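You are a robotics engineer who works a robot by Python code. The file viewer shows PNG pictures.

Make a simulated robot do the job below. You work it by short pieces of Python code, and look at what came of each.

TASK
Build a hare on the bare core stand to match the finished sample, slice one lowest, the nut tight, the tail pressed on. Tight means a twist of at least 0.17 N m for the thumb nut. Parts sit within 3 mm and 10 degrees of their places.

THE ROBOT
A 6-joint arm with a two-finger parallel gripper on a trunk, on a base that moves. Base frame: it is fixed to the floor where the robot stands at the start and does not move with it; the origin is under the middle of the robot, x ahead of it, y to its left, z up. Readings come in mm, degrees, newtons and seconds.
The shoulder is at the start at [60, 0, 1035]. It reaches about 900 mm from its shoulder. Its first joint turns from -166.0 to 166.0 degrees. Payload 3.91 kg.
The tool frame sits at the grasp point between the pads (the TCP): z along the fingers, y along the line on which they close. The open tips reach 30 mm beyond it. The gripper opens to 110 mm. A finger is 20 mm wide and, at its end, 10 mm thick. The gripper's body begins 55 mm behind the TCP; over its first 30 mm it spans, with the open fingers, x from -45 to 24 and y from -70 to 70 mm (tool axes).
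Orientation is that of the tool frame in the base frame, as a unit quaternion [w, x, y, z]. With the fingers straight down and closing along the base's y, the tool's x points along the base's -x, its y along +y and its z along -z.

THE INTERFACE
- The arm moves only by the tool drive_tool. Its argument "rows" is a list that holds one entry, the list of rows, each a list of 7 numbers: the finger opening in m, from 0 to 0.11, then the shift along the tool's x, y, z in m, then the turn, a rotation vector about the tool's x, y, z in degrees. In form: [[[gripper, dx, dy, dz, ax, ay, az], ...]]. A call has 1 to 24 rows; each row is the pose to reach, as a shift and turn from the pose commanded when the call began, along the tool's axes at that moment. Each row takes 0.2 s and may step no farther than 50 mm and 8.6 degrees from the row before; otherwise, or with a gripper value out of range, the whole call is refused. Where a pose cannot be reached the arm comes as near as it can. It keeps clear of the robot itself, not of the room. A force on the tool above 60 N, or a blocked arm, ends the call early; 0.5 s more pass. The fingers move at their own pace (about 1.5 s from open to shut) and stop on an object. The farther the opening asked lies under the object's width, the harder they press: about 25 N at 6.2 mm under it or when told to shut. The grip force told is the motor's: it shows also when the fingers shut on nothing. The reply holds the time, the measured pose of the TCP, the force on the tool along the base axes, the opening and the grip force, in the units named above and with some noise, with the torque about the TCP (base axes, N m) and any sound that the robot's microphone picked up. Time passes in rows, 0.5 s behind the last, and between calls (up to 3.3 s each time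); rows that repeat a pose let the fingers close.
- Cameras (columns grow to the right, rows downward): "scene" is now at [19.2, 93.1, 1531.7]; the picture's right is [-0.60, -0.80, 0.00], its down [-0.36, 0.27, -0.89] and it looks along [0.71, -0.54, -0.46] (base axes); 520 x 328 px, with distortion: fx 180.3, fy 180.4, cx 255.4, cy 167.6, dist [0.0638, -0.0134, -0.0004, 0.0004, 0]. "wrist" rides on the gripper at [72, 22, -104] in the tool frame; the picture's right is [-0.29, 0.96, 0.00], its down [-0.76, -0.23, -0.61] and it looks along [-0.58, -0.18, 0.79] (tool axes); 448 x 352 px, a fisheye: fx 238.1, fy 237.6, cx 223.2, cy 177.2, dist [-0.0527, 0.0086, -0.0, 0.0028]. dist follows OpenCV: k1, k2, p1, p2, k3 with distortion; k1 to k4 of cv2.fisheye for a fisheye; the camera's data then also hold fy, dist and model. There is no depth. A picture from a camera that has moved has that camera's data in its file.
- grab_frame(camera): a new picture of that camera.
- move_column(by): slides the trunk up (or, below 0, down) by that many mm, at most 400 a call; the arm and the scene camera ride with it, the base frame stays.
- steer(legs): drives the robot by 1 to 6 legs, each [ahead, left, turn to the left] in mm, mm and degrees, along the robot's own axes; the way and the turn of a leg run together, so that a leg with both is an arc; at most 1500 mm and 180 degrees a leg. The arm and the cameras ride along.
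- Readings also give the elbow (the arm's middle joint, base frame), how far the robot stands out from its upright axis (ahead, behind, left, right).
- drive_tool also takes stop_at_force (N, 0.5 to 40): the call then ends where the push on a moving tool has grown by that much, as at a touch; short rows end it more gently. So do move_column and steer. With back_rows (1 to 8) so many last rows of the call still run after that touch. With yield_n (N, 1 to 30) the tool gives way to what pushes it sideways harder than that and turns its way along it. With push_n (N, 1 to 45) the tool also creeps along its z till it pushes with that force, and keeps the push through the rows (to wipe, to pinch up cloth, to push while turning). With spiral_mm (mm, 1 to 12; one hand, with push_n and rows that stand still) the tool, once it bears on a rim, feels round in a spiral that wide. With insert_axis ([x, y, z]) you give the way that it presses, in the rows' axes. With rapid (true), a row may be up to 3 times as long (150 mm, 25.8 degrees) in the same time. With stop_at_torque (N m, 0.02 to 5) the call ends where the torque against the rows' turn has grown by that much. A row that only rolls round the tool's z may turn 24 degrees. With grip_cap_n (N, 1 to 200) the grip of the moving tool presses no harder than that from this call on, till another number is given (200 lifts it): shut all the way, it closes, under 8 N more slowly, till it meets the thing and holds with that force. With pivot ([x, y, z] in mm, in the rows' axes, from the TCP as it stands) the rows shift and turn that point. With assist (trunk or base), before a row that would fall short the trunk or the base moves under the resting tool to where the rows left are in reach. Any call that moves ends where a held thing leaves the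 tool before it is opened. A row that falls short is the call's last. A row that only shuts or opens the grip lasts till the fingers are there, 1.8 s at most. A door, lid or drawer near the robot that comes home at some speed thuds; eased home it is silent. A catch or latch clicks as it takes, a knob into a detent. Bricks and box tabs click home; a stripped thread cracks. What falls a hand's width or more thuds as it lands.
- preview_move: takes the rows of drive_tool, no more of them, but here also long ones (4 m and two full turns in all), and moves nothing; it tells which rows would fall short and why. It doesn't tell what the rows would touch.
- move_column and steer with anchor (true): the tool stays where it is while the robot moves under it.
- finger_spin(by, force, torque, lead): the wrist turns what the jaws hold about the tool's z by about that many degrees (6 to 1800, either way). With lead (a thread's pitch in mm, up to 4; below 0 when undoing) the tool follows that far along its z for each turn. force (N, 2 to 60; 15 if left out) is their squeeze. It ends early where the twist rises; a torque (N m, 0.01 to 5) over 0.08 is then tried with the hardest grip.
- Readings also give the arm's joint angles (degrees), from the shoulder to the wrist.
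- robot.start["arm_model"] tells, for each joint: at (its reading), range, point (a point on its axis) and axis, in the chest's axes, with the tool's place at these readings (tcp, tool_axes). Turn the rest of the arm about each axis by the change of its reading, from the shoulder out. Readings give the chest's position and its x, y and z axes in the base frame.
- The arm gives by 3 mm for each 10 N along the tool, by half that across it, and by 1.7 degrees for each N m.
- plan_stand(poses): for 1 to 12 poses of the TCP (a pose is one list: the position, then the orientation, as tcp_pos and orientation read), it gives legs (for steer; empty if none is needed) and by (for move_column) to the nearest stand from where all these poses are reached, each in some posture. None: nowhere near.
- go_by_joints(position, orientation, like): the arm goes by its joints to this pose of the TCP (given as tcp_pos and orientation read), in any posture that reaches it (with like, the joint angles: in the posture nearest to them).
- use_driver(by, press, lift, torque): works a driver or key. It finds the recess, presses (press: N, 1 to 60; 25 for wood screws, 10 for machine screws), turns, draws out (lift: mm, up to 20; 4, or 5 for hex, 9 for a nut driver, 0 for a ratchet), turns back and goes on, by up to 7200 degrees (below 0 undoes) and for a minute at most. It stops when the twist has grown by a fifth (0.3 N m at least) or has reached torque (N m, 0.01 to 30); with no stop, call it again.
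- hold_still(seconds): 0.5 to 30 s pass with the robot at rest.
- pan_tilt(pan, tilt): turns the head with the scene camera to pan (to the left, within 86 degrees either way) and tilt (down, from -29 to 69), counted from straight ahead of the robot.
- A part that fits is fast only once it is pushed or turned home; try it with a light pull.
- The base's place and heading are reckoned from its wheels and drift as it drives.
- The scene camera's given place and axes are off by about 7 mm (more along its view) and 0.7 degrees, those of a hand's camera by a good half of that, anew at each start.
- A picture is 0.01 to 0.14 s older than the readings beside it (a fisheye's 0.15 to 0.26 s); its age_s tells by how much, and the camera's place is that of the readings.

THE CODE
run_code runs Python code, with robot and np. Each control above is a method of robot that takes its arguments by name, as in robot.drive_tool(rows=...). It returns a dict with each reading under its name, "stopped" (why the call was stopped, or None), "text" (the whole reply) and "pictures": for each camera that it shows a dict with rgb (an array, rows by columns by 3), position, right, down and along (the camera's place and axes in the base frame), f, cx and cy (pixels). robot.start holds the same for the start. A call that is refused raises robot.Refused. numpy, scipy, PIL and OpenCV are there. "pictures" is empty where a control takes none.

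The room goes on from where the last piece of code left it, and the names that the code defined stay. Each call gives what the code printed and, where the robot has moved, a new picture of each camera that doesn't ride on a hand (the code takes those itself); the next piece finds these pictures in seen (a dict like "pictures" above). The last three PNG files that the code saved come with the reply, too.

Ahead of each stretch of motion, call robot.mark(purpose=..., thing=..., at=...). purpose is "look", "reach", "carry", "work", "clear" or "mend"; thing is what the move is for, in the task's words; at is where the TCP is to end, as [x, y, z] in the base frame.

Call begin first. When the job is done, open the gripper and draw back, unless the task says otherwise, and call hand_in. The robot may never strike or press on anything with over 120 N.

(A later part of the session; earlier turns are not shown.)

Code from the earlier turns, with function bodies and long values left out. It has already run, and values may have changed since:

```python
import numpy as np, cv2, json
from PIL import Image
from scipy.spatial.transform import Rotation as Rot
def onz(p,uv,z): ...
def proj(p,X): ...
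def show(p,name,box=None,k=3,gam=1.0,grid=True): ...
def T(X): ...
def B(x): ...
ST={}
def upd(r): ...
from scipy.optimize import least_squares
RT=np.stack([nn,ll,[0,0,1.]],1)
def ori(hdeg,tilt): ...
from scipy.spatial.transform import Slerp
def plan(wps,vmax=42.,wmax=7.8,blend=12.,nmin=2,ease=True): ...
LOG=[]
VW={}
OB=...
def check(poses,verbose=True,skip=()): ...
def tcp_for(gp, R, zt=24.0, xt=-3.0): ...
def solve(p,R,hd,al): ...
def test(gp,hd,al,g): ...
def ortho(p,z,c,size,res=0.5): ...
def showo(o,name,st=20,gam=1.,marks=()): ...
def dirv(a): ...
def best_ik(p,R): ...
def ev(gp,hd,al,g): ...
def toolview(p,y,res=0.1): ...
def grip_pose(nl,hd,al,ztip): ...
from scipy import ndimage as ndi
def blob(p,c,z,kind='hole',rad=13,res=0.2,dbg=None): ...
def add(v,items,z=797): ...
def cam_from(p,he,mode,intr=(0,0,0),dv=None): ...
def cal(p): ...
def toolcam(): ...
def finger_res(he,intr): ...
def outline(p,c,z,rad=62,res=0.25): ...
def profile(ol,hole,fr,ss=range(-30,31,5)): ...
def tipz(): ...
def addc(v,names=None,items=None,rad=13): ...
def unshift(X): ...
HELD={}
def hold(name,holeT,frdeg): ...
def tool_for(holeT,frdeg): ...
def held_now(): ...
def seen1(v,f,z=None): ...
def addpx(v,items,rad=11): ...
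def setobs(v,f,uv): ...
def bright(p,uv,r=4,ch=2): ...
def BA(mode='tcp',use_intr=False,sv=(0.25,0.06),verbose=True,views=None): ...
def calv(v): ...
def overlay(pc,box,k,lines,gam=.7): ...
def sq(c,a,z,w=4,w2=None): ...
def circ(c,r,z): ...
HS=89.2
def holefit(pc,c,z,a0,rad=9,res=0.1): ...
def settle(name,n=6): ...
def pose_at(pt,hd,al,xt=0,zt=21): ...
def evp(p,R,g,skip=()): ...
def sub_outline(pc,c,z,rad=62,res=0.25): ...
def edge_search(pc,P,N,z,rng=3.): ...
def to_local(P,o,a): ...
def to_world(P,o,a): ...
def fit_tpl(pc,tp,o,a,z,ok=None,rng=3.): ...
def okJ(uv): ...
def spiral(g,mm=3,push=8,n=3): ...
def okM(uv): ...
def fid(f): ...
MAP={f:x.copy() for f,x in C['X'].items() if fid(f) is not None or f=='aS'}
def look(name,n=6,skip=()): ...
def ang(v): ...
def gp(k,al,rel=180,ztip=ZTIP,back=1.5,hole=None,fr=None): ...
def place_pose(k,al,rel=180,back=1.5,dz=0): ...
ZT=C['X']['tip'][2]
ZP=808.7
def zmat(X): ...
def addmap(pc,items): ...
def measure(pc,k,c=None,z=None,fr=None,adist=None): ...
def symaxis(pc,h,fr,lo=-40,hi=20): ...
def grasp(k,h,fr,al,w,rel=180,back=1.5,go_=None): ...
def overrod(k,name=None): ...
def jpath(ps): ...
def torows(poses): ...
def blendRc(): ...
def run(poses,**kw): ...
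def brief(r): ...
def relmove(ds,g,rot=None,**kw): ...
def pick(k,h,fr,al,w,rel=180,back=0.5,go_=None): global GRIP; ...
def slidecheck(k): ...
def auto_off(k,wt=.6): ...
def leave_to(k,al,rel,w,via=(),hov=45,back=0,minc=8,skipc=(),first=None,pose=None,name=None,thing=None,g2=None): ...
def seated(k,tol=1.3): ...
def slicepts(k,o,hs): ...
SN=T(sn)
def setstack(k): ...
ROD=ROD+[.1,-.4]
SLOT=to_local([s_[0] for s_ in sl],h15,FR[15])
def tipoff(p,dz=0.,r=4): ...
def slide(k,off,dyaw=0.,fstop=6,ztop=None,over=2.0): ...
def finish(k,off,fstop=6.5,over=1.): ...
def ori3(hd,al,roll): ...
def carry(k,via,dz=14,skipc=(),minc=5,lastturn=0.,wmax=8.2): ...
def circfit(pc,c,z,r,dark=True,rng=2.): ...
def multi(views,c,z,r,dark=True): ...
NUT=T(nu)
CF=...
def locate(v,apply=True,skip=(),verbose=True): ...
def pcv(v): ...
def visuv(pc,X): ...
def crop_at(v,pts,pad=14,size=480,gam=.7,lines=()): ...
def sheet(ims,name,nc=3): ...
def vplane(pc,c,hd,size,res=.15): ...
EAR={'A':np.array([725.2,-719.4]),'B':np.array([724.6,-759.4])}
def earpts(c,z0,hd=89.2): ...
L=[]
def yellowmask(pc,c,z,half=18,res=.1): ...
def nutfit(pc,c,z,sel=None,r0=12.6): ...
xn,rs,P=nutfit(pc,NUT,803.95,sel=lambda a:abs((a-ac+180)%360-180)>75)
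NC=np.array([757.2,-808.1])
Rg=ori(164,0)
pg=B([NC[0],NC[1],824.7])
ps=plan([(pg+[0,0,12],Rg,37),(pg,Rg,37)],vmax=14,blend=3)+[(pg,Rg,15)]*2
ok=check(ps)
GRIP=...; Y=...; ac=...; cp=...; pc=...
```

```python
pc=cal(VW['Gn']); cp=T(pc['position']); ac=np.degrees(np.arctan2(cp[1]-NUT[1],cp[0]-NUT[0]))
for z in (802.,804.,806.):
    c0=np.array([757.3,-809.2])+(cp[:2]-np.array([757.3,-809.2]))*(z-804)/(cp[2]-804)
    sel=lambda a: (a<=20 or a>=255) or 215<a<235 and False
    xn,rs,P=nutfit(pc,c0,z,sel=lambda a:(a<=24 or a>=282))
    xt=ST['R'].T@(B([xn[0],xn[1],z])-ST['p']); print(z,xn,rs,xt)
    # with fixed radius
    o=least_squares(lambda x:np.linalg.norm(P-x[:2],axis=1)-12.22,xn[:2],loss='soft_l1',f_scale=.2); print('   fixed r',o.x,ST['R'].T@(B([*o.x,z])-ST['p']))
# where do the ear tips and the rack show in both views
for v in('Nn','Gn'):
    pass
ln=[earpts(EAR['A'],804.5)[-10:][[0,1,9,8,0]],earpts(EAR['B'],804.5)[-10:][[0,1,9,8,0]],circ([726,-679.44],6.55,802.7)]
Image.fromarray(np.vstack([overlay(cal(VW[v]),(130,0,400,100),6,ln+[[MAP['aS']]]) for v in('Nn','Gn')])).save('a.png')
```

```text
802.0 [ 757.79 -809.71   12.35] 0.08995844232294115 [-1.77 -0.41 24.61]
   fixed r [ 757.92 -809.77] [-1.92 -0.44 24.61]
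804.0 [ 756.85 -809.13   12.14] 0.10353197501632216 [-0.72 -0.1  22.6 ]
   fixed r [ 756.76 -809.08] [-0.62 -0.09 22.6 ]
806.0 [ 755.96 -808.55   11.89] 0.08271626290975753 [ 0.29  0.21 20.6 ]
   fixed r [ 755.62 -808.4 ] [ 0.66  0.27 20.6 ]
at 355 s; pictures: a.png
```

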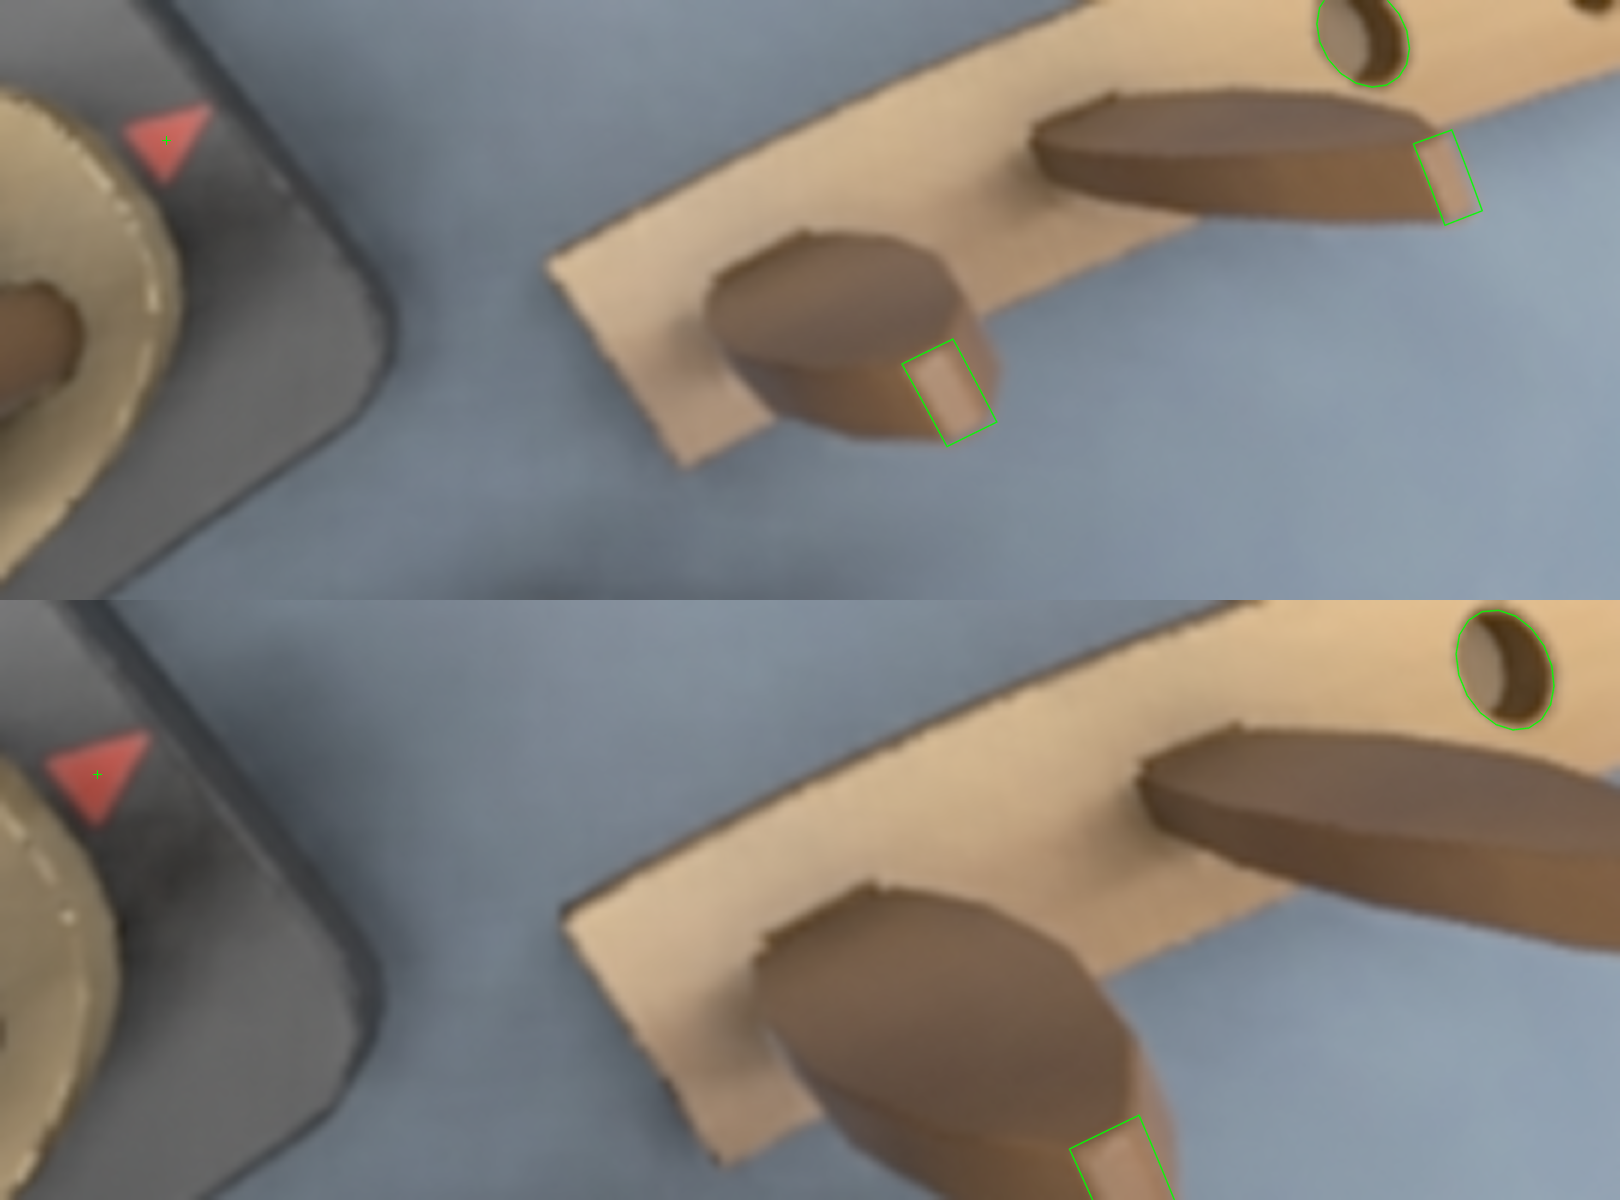

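```python
CFnut=CF.pop('nut')
HELD.update(name='nut',p=np.array([-0.6,0.,22.4]),R=ST['R'].T@RT)
def fakecam(p,R):
    d=dict(VW['Gn']); d['tcp']=p; d['Rt']=R; return cal(d)
for hd in (150,164,180,200,220,240,269):
    R=ori(hd,0); p=B([*ROD,ZT+6+13.7+22.4]); f=fakecam(p,R)
    print(hd,best_ik(p,R).round(),{k:proj(f,B(X))[0].round().astype(int).tolist() for k,X in [('r1',CF['r1'][0]),('r2',CF['r2'][0]),('col',CF['col'][0]),('aS',MAP['aS']),('rodbase',np.array([*ROD,958.])),('slotL',np.array([601.6,-710.4,958])),('slotR',np.array([619.7,-710.4,958]))]})
show(VW['Gn'],'a.png',None,2.5)
```

```text
150 [ -7.   8. 110.   0.  63.  35.] {'r1': [303, 109], 'r2': [283, 125], 'col': [186, 115], 'aS': [202, 158], 'rodbase': [223, 121], 'slotL': [192, 135], 'slotR': [210, 149]}
164 [ -7.   8. 110.   0.  63.  21.] {'r1': [291, 124], 'r2': [268, 136], 'col': [177, 107], 'aS': [182, 152], 'rodbase': [223, 121], 'slotL': [188, 128], 'slotR': [202, 145]}
180 [ -7.   8. 110.   0.  63.   5.] {'r1': [274, 138], 'r2': [249, 144], 'col': [170, 94], 'aS': [161, 140], 'rodbase': [223, 121], 'slotL': [187, 119], 'slotR': [195, 140]}
200 [ -7.   8. 110.   0.  63. -15.] {'r1': [249, 150], 'r2': [223, 148], 'col': [167, 77], 'aS': [141, 118], 'rodbase': [223, 121], 'slotL': [189, 108], 'slotR': [189, 130]}
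220 [ -7.   8. 110.   0.  63. -34.] {'r1': [221, 153], 'r2': [197, 144], 'col': [170, 58], 'aS': [129, 91], 'rodbase': [223, 121], 'slotL': [196, 98], 'slotR': [187, 119]}
240 [ -7.   8. 110.   0.  63. -54.] {'r1': [194, 149], 'r2': [174, 133], 'col': [181, 42], 'aS': [127, 59], 'rodbase': [223, 121], 'slotL': [206, 90], 'slotR': [189, 108]}
269 [ -7.   8. 110.   0.  63. -83.] {'r1': [159, 129], 'r2': [148, 106], 'col': [206, 27], 'aS': [146, 16], 'rodbase': [223, 121], 'slotL': [225, 86], 'slotR': [200, 94]}
at 355 s; pictures: a.png
```

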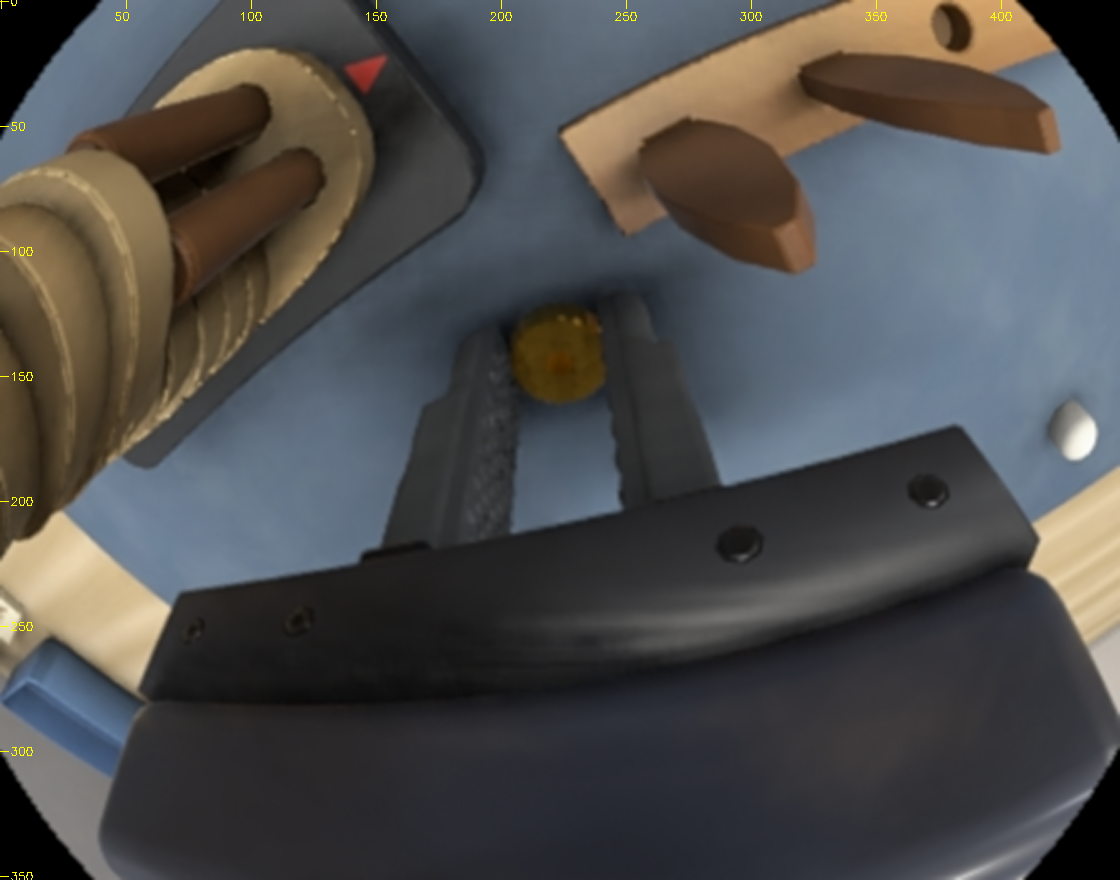

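```python
p15=cal(VW['S15']); Z15=957.9
a15=blob(p15,np.array([601.8,-684.7]),Z15,'red',rad=8,res=.2); print(a15)
def nutpose(z,hd,c=ROD):
    R=ori(hd,0); return B([c[0],c[1],z])-R@HELD['p'],R
p0=ST['p'].copy()
zt=ZT+9+13.7
wps=[(p0+B([0,2,75]),ori(164,0),GRIP),(B([735,-775,985]),ori(162,0),GRIP),(B([650,-712,1036]),ori(158,0),GRIP),(*nutpose(zt+12,156),GRIP),(*nutpose(zt,156),GRIP)]
ps=plan(wps,vmax=40,blend=12); ok=check(ps); print([T(x[0]).round().astype(int).tolist() for x in ps])
if ok and min(v[0] for k,v in ST['mn'].items() if k!='table')>=10:
    robot.mark(purpose='carry',thing='thumb nut onto the core rod',at=nutpose(ZT+13.7,156)[0].tolist())
    run(ps); pc=look('Rn',8); print(T(ST['p']),T(ST['p']+ST['R']@HELD['p']),ST['F'])
    show(VW['Rn'],'a.png',(140,60,320,190),6,.8)
    showo(ortho(pc,Z15,ROD,(90,90),.12),'b.png',10,marks=[np.array(sq([*ROD,Z15],HS,Z15,4.4))[:,:2],a15[0][:2]])
```

```text
(array([ 600.54, -685.01,  957.9 ]), array([239.63, 143.6 ]), np.float32(16.372372))
rows 11 ok True q end [ -7.25   7.23 109.43   0.02  63.28  29.55] max step [3.49 5.21 4.52 0.15 4.93 4.9 ] clear {'rod': (15, 'fing'), 'sample': (17, 'body'), 'rack': (17, 'fing'), 'stack': (28, 'fing'), 'earA': (37, 'body'), 'earB': (27, 'fing')}
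[[756, -808, 843], [756, -807, 879], [753, -802, 915], [744, -789, 948], [735, -776, 980], [712, -758, 999], [686, -738, 1015], [659, -719, 1030], [631, -699, 1032], [614, -687, 1024], [610, -685, 1017]]
t 358.3 T [ 609.92 -685.85 1016.3 ] F [-0.28  0.88 -0.8 ] M [ 0.05 -0.04  0.01] open 23.7 grip 21.3 stop  []
   dR [ 0.2  -0.11  0.18]
locate Rn ['r1', 'r2', 'col'] rms 0.13 shift [ 1.31 -0.23  0.4 ] sd [0.56 0.47 0.57]
[ 611.25 -685.86 1016.4 ] [ 611.88 -686.02  994.  ] [-0.25  0.09 -0.34]
at 359 s; pictures: scene, a.png, b.png
```

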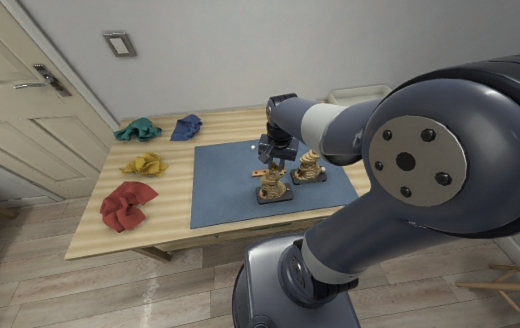

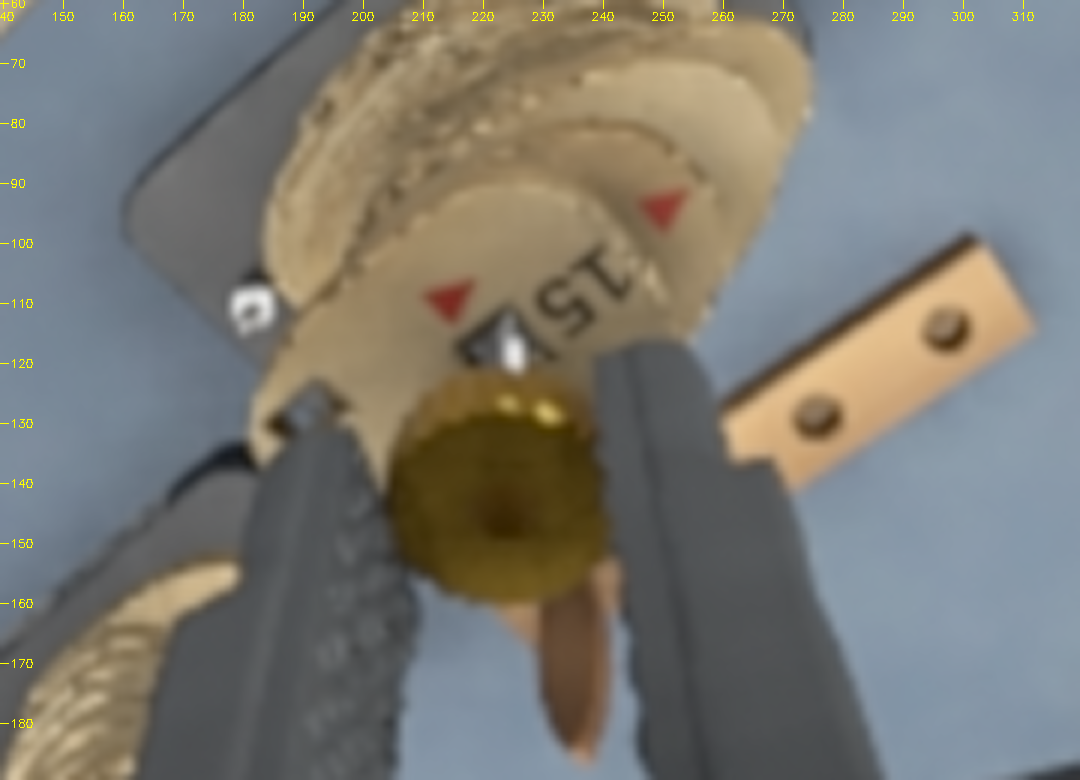

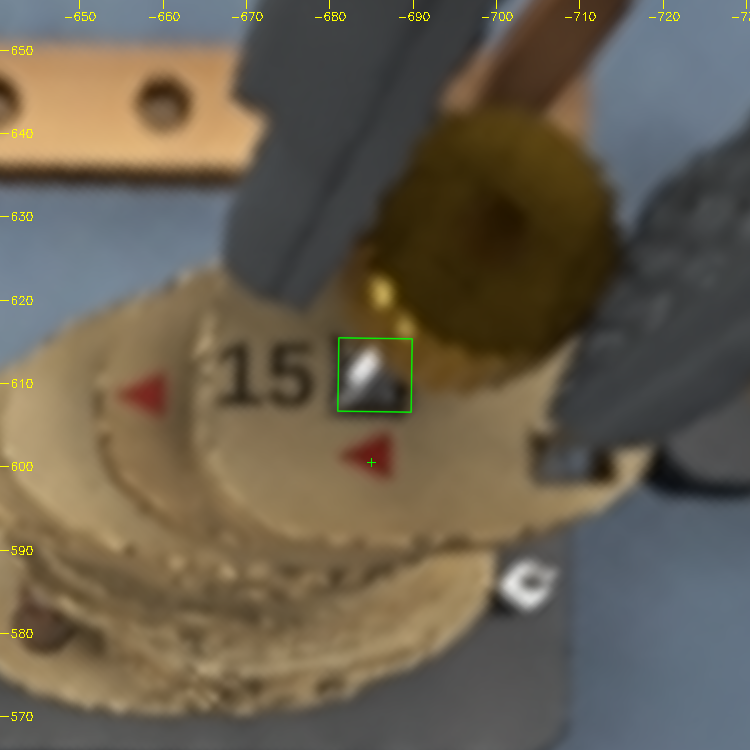

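```python
print(T(onz(p15,[(224.2,159.8)],ZT)))
off=np.array([-0.85,1.0])
r=relmove([(off[0],off[1],-z) for z in (2,5,7,8,9,10,11,12,13)],GRIP,stop_at_force=5)
pc=look('Sn',8); print(T(ST['p']),T(ST['p']+ST['R']@HELD['p']),ST['F'])
show(VW['Sn'],'a.png',(140,60,320,190),6,.8)
```

```text
[[ 610.28 -685.4   971.76]]
t 361.0 T [ 609.28 -684.4  1002.  ] F [-0.15 -1.2   0.2 ] M [-0.05  0.02 -0.02] open 23.7 grip 21.1 stop  []
   dR [ 0.02 -0.14  0.16]
locate Sn ['r1', 'r2', 'col'] rms 0.12 shift [0.99 0.33 0.59] sd [0.48 0.49 0.56]
[ 610.27 -684.08 1002.59] [ 610.91 -684.29  980.19] [-0.49 -1.67 -0.23]
at 361 s; pictures: scene, a.png
```

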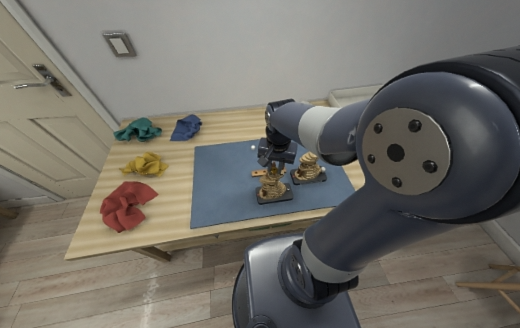

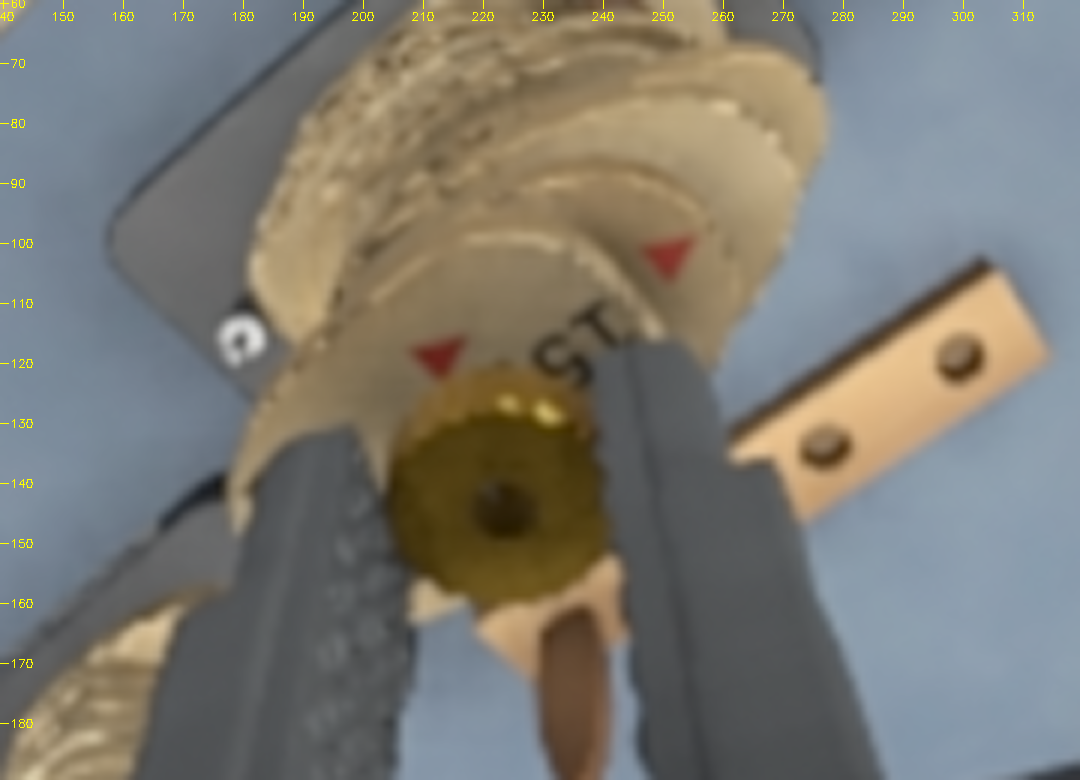

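```python
r=relmove([(0,-0.6,-z) for z in (.7,1.5,2.3,3.1,3.9,4.7,5.5,6.3,7.1,7.9,8.7)],GRIP,stop_at_force=5)
pc=look('Sn2',8); print(T(ST['p']),T(ST['p']+ST['R']@HELD['p']),ST['F'])
show(VW['Sn2'],'a.png',(140,60,320,190),6,.8)
```

```text
t 363.4 T [ 609.31 -685.12  998.4 ] F [-1.8 -1.6 -0.7] M [-0.09  0.08 -0.03] open 23.7 grip 20.9 stop stopped in row 7: the force on the tool changed by as much as was aske []
   dR [ 0.07 -0.02  0.14]
locate Sn2 ['r1', 'r2', 'col'] rms 0.14 shift [0.89 0.11 0.07] sd [0.48 0.46 0.53]
[ 610.21 -685.02  998.47] [ 610.8  -685.21  976.07] [-1.76 -1.86 -0.23]
at 364 s; pictures: scene, a.png
```

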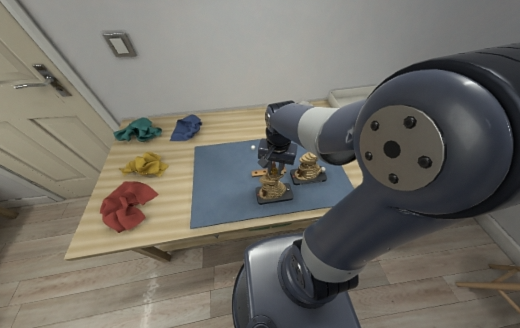

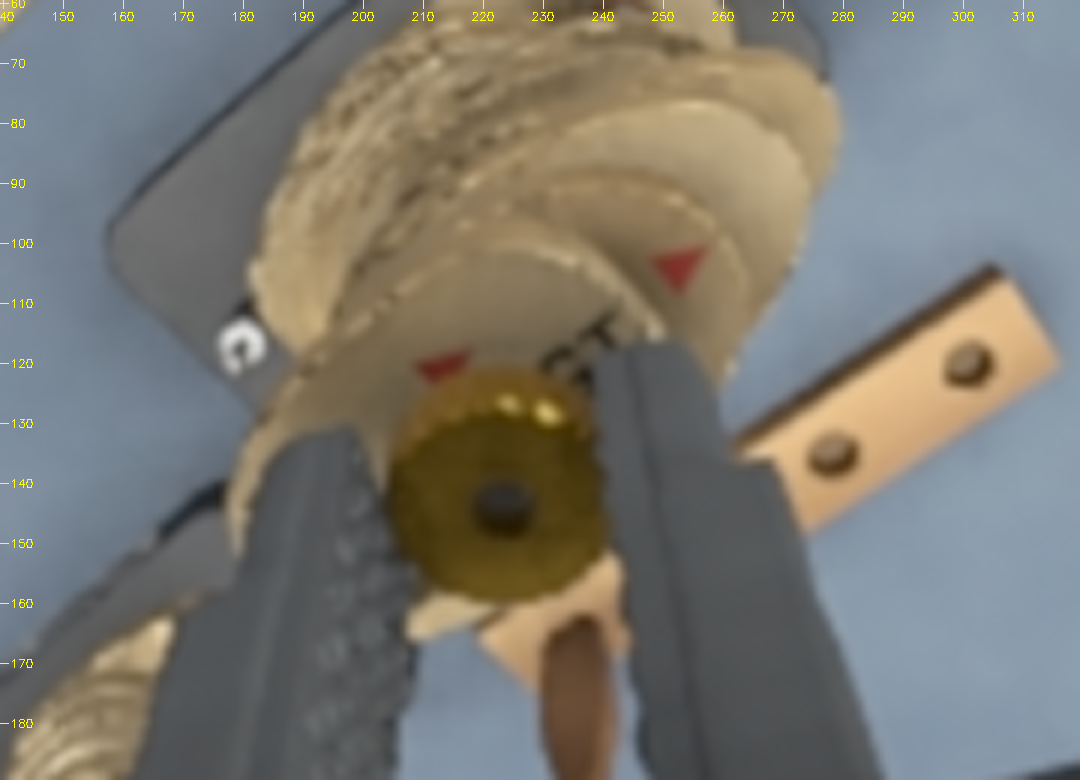

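```python
robot.mark(purpose='work',thing='thumb nut',at=(ST['p']-[0,0,4.4]).tolist())
r=robot.finger_spin(by=1800,force=15,torque=0.23,lead=1.0); upd(r); LOG.append(r['text']); print(r['text'])
ST['Rc']=ST['R'].copy(); ST['nc']=1; ST['gc']=ST['g']
pc=look('Tn',8); print(T(ST['p']),ST['F'],Rot.from_matrix(RT.T@ST['R']).as_euler('zyx',degrees=True))
show(VW['Tn'],'a.png',(130,50,330,200),5,.8)
```

```text
time_s: 430.2
tcp_pos: [878.0, -265.4, 995.4]
orientation: [0.002, 0.835, 0.551, 0.002]
ft_force: [0.0, 0.1, 0.2]
mean force: [0.7, 0.0, 0.35]
moment: [-0.02, -0.02, 0.0]
opening: 37.8
finger_force: 0.0
joint angles: [-7.5, 9.4, 0.0, 111.5, -0.3, 59.0, 150.5]
elbow: [661.4, -431.3, 1399.8]
trunk travel left (down, up): [-475.0, 115.0]
robot x, y, heading: [581.8, -478.0, 29.9]
stands out: [456.0, 296.0, 296.0, 296.0]
chest position: [584.6, -478.9, 1034.5]
chest axes: [[0.8677, 0.4971, -0.0002], [-0.4971, 0.8677, -0.0005], [0.0, 0.0006, 1.0]]
head pan, tilt: [-8.1, 54.0]
fingers rolled: 1200.0
strokes: 8
locate Tn ['aS', 'col'] rms 0.07 shift [-0.55 -0.86  0.35] sd [0.41 0.54 0.75]
[ 609.48 -685.95  995.75] [-0.29 -0.07  0.07] [-35.33   0.21 179.74]
at 431 s; pictures: scene, a.png
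```

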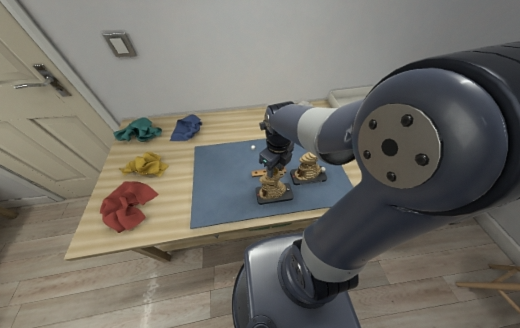

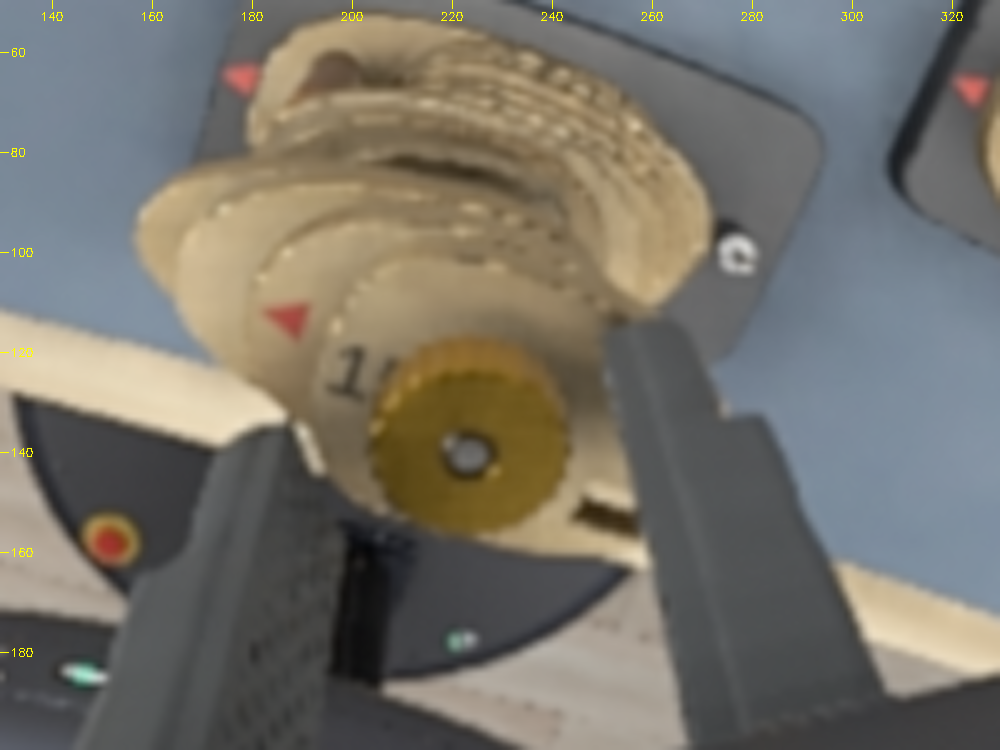

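```python
print(r['stopped'],{k:v for k,v in r.items() if k not in('text','pictures')})
pc=cal(VW['Tn'])
def nuth(pc):
    cp=T(pc['position']); ac=np.degrees(np.arctan2(cp[1]-ROD[1],cp[0]-ROD[0]))
    for z in (970,972,974):
        xn,rs,P=nutfit(pc,ROD+(cp[:2]-ROD)*(z-972)/(cp[2]-972),z,sel=lambda a:abs((a-ac+180)%360-180)>85); print(z,xn,rs)
nuth(pc)
print(T(onz(pc,[(223.2,140.3)],ZT)))
show(VW['Tn'],'a.png',(195,110,255,165),15,.8)
```

```text
None {'stopped': None, 'time_s': 430.2, 'tcp_pos': [878.0, -265.4, 995.4], 'orientation': [0.002, 0.835, 0.551, 0.002], 'ft_force': [0.0, 0.1, 0.2], 'mean force': [0.7, 0.0, 0.35], 'moment': [-0.02, -0.02, 0.0], 'opening': 37.8, 'finger_force': 0.0, 'joint angles': [-7.5, 9.4, 0.0, 111.5, -0.3, 59.0, 150.5], 'elbow': [661.4, -431.3, 1399.8], 'trunk travel left (down, up)': [-475.0, 115.0], 'robot x, y, heading': [581.8, -478.0, 29.9], 'stands out': [456.0, 296.0, 296.0, 296.0], 'chest position': [584.6, -478.9, 1034.5], 'chest axes': [[0.8677, 0.4971, -0.0002], [-0.4971, 0.8677, -0.0005], [0.0, 0.0006, 1.0]], 'head pan, tilt': [-8.1, 54.0], 'fingers rolled': 1200.0, 'strokes': 8}
970 [ 609.52 -686.05   11.87] 0.15679782513417173
972 [ 610.53 -685.68   11.7 ] 0.16421011155651044
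974 [ 611.54 -685.31   11.52] 0.16371915473799703
[[ 610.59 -685.66  971.76]]
at 431 s; pictures: a.png
```

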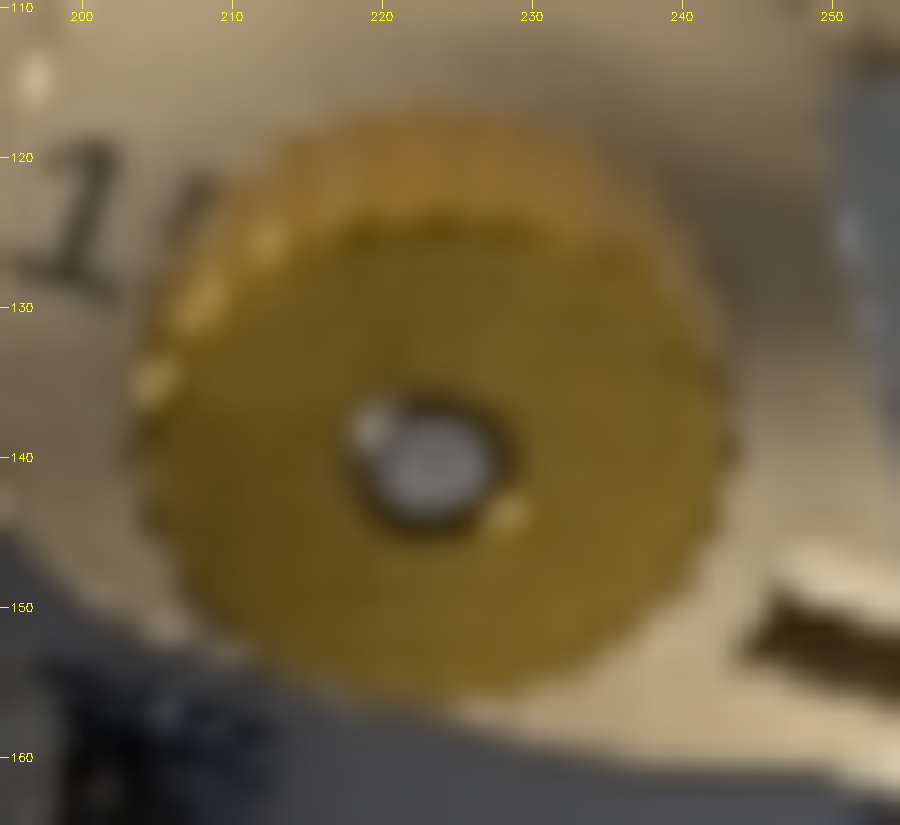

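```python
r=robot.finger_spin(by=720,force=15,torque=0.23,lead=1.0); upd(r); LOG.append(r['text']); print(r['text'])
ST['Rc']=ST['R'].copy(); ST['nc']=1; ST['gc']=ST['g']
pc=look('Tn2',8); print(T(ST['p']),ST['F'],Rot.from_matrix(RT.T@ST['R']).as_euler('zyx',degrees=True))
show(VW['Tn2'],'a.png',(130,40,330,200),5,.8)
```

```text
time_s: 463.2
tcp_pos: [880.1, -264.6, 993.1]
orientation: [0.003, 0.217, 0.976, -0.003]
ft_force: [0.0, -0.1, 0.3]
mean force: [-0.17, -0.14, 0.03]
moment: [0.04, -0.01, 0.02]
opening: 37.1
finger_force: 0.1
joint angles: [-7.3, 9.9, 0.0, 111.5, -0.4, 58.6, 62.5]
elbow: [664.0, -428.6, 1400.9]
trunk travel left (down, up): [-475.0, 115.0]
robot x, y, heading: [581.8, -478.0, 29.9]
stands out: [422.0, 296.0, 296.0, 296.0]
chest position: [584.7, -478.9, 1034.5]
chest axes: [[0.8677, 0.4971, -0.0003], [-0.4971, 0.8677, -0.0005], [0.0, 0.0006, 1.0]]
head pan, tilt: [-8.1, 54.0]
fingers rolled: 260.0
strokes: 4
stopped: the twist at the wrist rose to the torque asked for
locate Tn2 ['aS', 'r1', 'r2'] rms 0.07 shift [ 0.3  -1.16  0.38] sd [0.52 0.46 0.65]
[ 612.46 -686.62  993.48] [ 0.35  0.02 -0.36] [-123.4     0.03  179.47]
at 464 s; pictures: scene, a.png
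```

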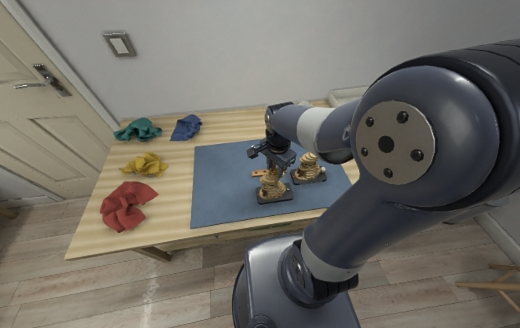

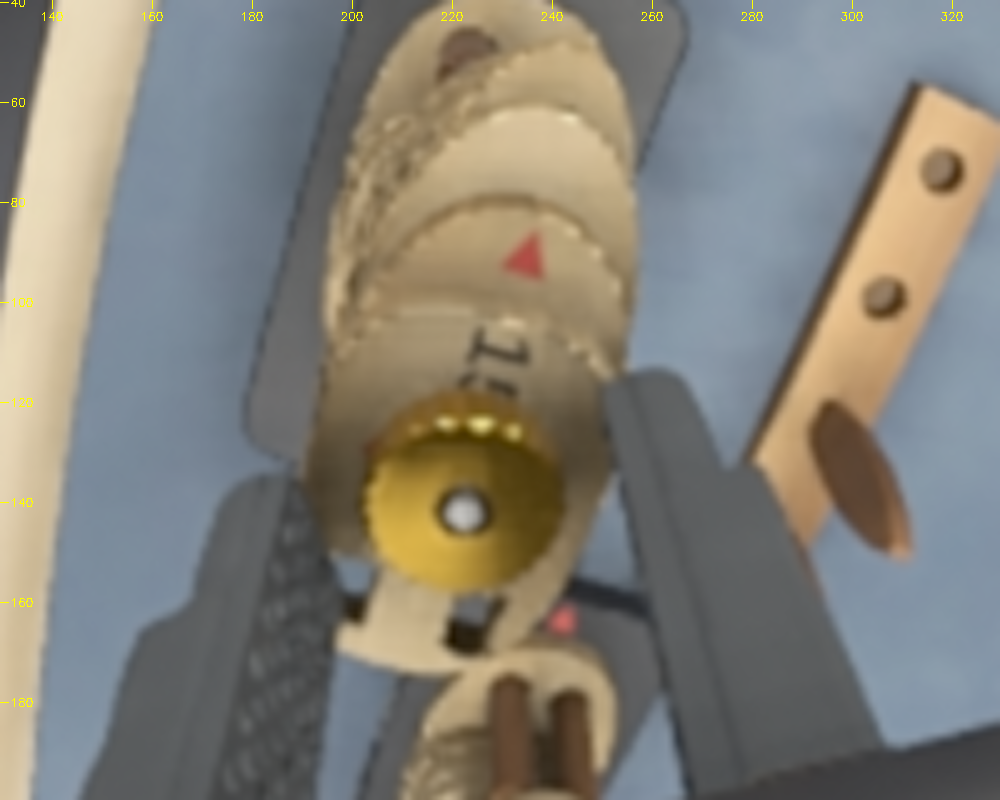

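```python
pc=cal(VW['Tn2']); print(T(onz(pc,[(222.4,141.7)],ZT)),CF['col'])
a=showo(ortho(pc,ZP,[611,-690],(130,200),.2),None,20); b=showo(ortho(cal(VW['S12']),ZP,[611,-690],(130,200),.2),None,20)
Image.fromarray(np.vstack([a,b])).save('a.png')
showo(ortho(pc,Z15,[611,-690],(80,100),.1),'b.png',10)
print(SLOT)
```

```text
[[ 611.56 -685.64  971.76]] (array([ 609.7, -756.8,  823.1]), 5.5, False)
[[-24.94   9.05]
 [-24.97  -9.05]]
at 464 s; pictures: a.png, b.png
```

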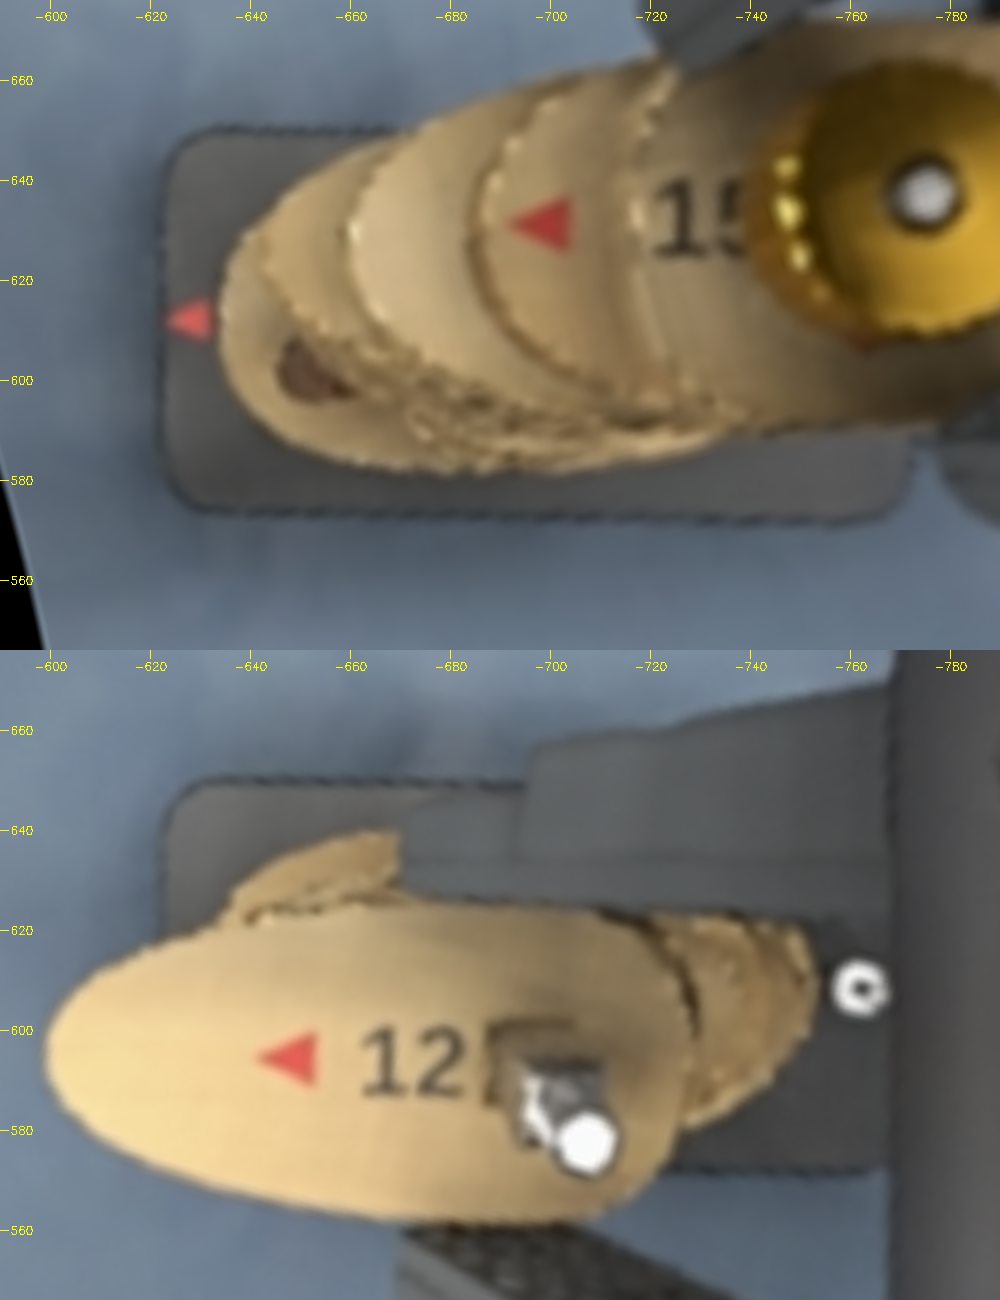

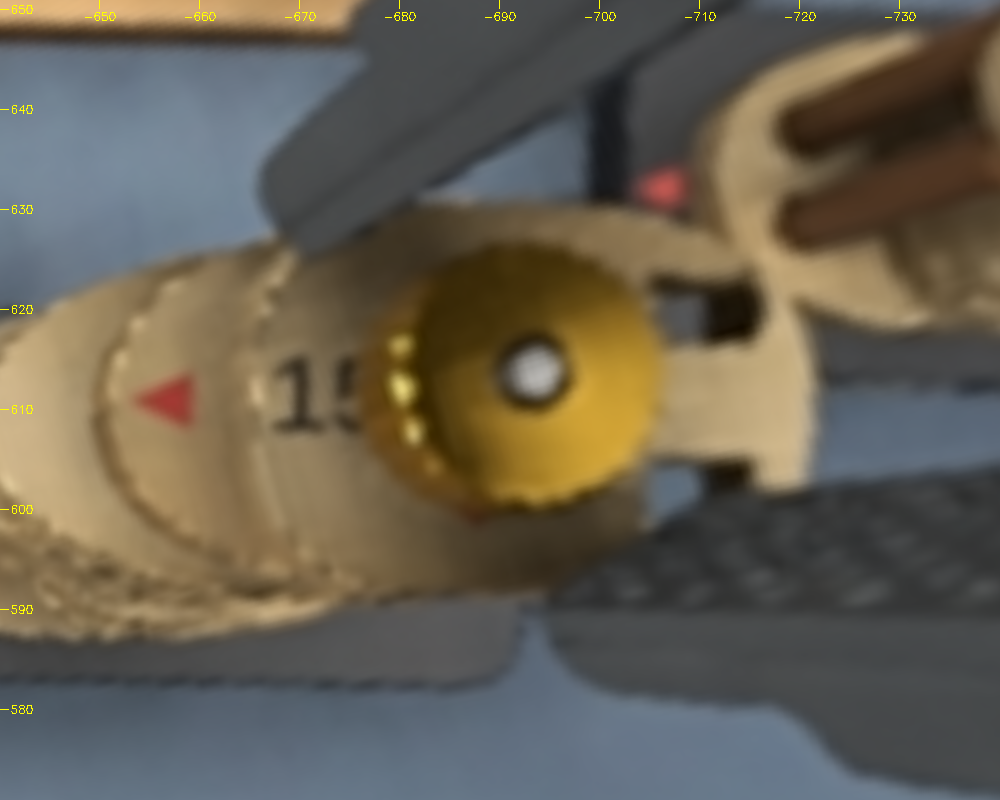

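```python
OB['nut']=np.array([[ROD[0]+12.2*np.cos(a),ROD[1]+12.2*np.sin(a),z] for a in np.linspace(0,2*np.pi,24,endpoint=False) for z in(964,968,972)])
EAR['A']=np.array([725.25,-719.42]); EAR['B']=np.array([724.65,-759.45])
def fine(ps):
    ps=[(ST['p'],ST['R'],ST['g'])]+list(ps)
    return [(a[0]*(1-u)+b[0]*u,Slerp([0,1],Rot.from_matrix([a[1],b[1]]))(u).as_matrix(),a[2]*(1-u)+b[2]*u) for a,b in zip(ps[:-1],ps[1:]) for u in(.33,.67,1)]
Re=ori(89.1,0); ph=B([*EAR['A'],914.]); p0=ST['p'].copy()
wps=[(p0+[0,0,28],ST['Rc'],37),(B([690,-708,1015]),ori(95,0),26),(ph+[0,0,40],Re,22),(ph,Re,22)]
ps=plan(wps,vmax=40,wmax=8,blend=10); ok=check(fine(ps)); print(ST['mn'],[T(x[0]).round().astype(int).tolist() for x in ps])
print(evp(B([*EAR['A'],856.5]),Re,20))
if ok and min(v[0] for k,v in ST['mn'].items() if k not in('table','nut','stack'))>=8 and ST['mn']['nut'][0]>=3 and ST['mn']['stack'][0]>=3:
    robot.mark(purpose='reach',thing='first ear',at=B([*EAR['A'],856.5]).tolist())
    run(ps); pc=look('NA'); print(T(ST['p']))
    Image.fromarray(overlay(pc,(120,20,330,200),5,[earpts(EAR['A'],804.5)[-10:][[0,1,9,8,0]],earpts(EAR['A'],804.5)[:10][[0,1,9,8,0]]])).save('a.png')
```

```text
rows 30 ok True q end [-1.12 33.49 95.74  0.05 50.76 90.3 ] max step [0.41 1.61 1.04 0.17 1.34 1.92] clear {'rod': (15, 'fing'), 'sample': (58, 'body'), 'stack': (9, 'fing'), 'earA': (14, 'fing'), 'earB': (31, 'fing'), 'nut': (6, 'fing')}
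{'rod': (15, 'fing'), 'sample': (58, 'body'), 'rack': (81, 'fing'), 'table': (168, 'body'), 'trays': (267, 'body'), 'wall': (409, 'body'), 'stack': (9, 'fing'), 'earA': (14, 'fing'), 'earB': (31, 'fing'), 'nut': (6, 'fing')} [[613, -687, 1008], [624, -690, 1020], [642, -695, 1019], [660, -700, 1018], [678, -705, 1016], [696, -710, 1005], [712, -715, 977], [725, -719, 947], [725, -719, 924], [725, -719, 914]]
(array([-1., 41., 97.,  0., 42., 90.]), {'rack': (24, 'fing'), 'stack': (19, 'body'), 'earA': (7, 'fing'), 'earB': (21, 'fing'), 'nut': (29, 'body')})
t 466.7 T [ 724.57 -715.99  914.5 ] F [ 0.56 -0.23  0.8 ] M [ 0.01 -0.02 -0.01] open 22.5 grip 0.0 stop  []
   dR [ 0.01 -0.26  0.22]
locate NA ['r1', 'r2'] rms 0.08 shift [-0.64 -1.27  0.37] sd [0.31 0.34 0.73]
[ 723.93 -717.26  914.77]
at 467 s; pictures: scene, a.png
```

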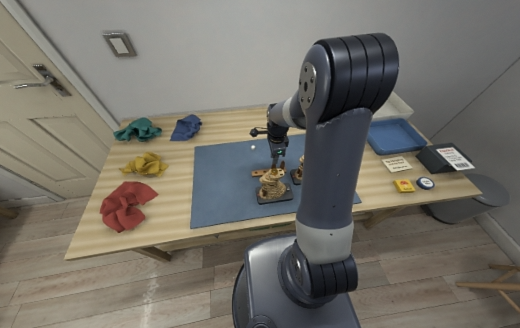

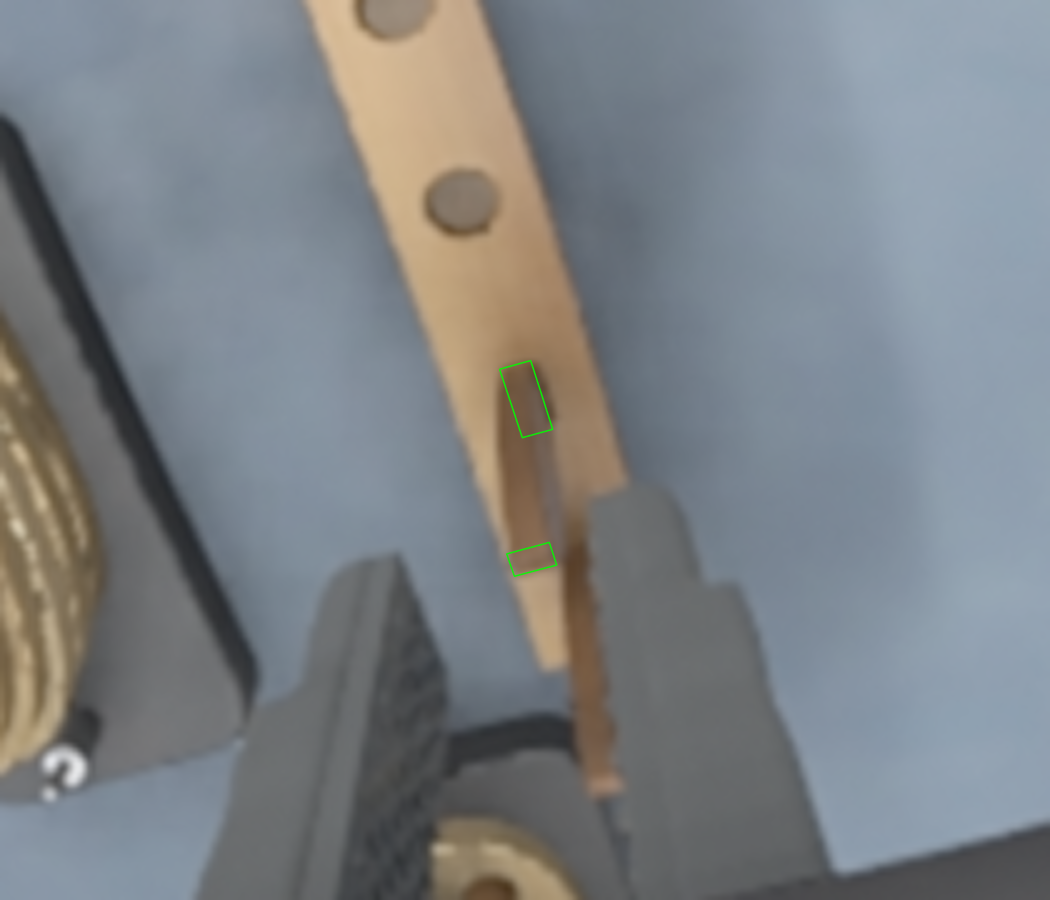

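```python
pg=B([*EAR['A'],856.5])
ps=plan([(B([*EAR['A'],900]),Re,20),(pg,Re,18)],vmax=18,blend=3); ok=check(ps)
run(ps,stop_at_force=8) if False else run(ps)
pc=look('MA'); print(T(ST['p']),ST['F'])
Image.fromarray(overlay(pc,(150,40,310,240),5,[earpts(EAR['A'],804.5)[-10:][[0,1,9,8,0]],earpts(EAR['A'],804.5)[:10][[0,1,9,8,0]]])).save('a.png')
```

```text
rows 6 ok True q end [-1.13 40.47 97.38  0.05 42.11 90.3 ] max step [0.19 1.68 0.38 0.13 1.98 0.24] clear {'rod': (36, 'body'), 'sample': (41, 'body'), 'rack': (24, 'fing'), 'stack': (19, 'body'), 'earA': (6, 'fing'), 'earB': (21, 'fing'), 'nut': (27, 'body')}
t 468.9 T [ 726.7  -720.35  855.8 ] F [-0.14 -0.03  1.2 ] M [-0.01 -0.04  0.  ] open 18.1 grip 0.1 stop  []
   dR [-0.21  0.15 -0.35]
locate MA ['r1', 'r2'] rms 0.20 shift [-0.63 -0.21  1.2 ] sd [0.26 0.25 0.71]
[ 725.93 -720.59  857.1 ] [0.04 0.12 0.01]
at 469 s; pictures: scene, a.png
```

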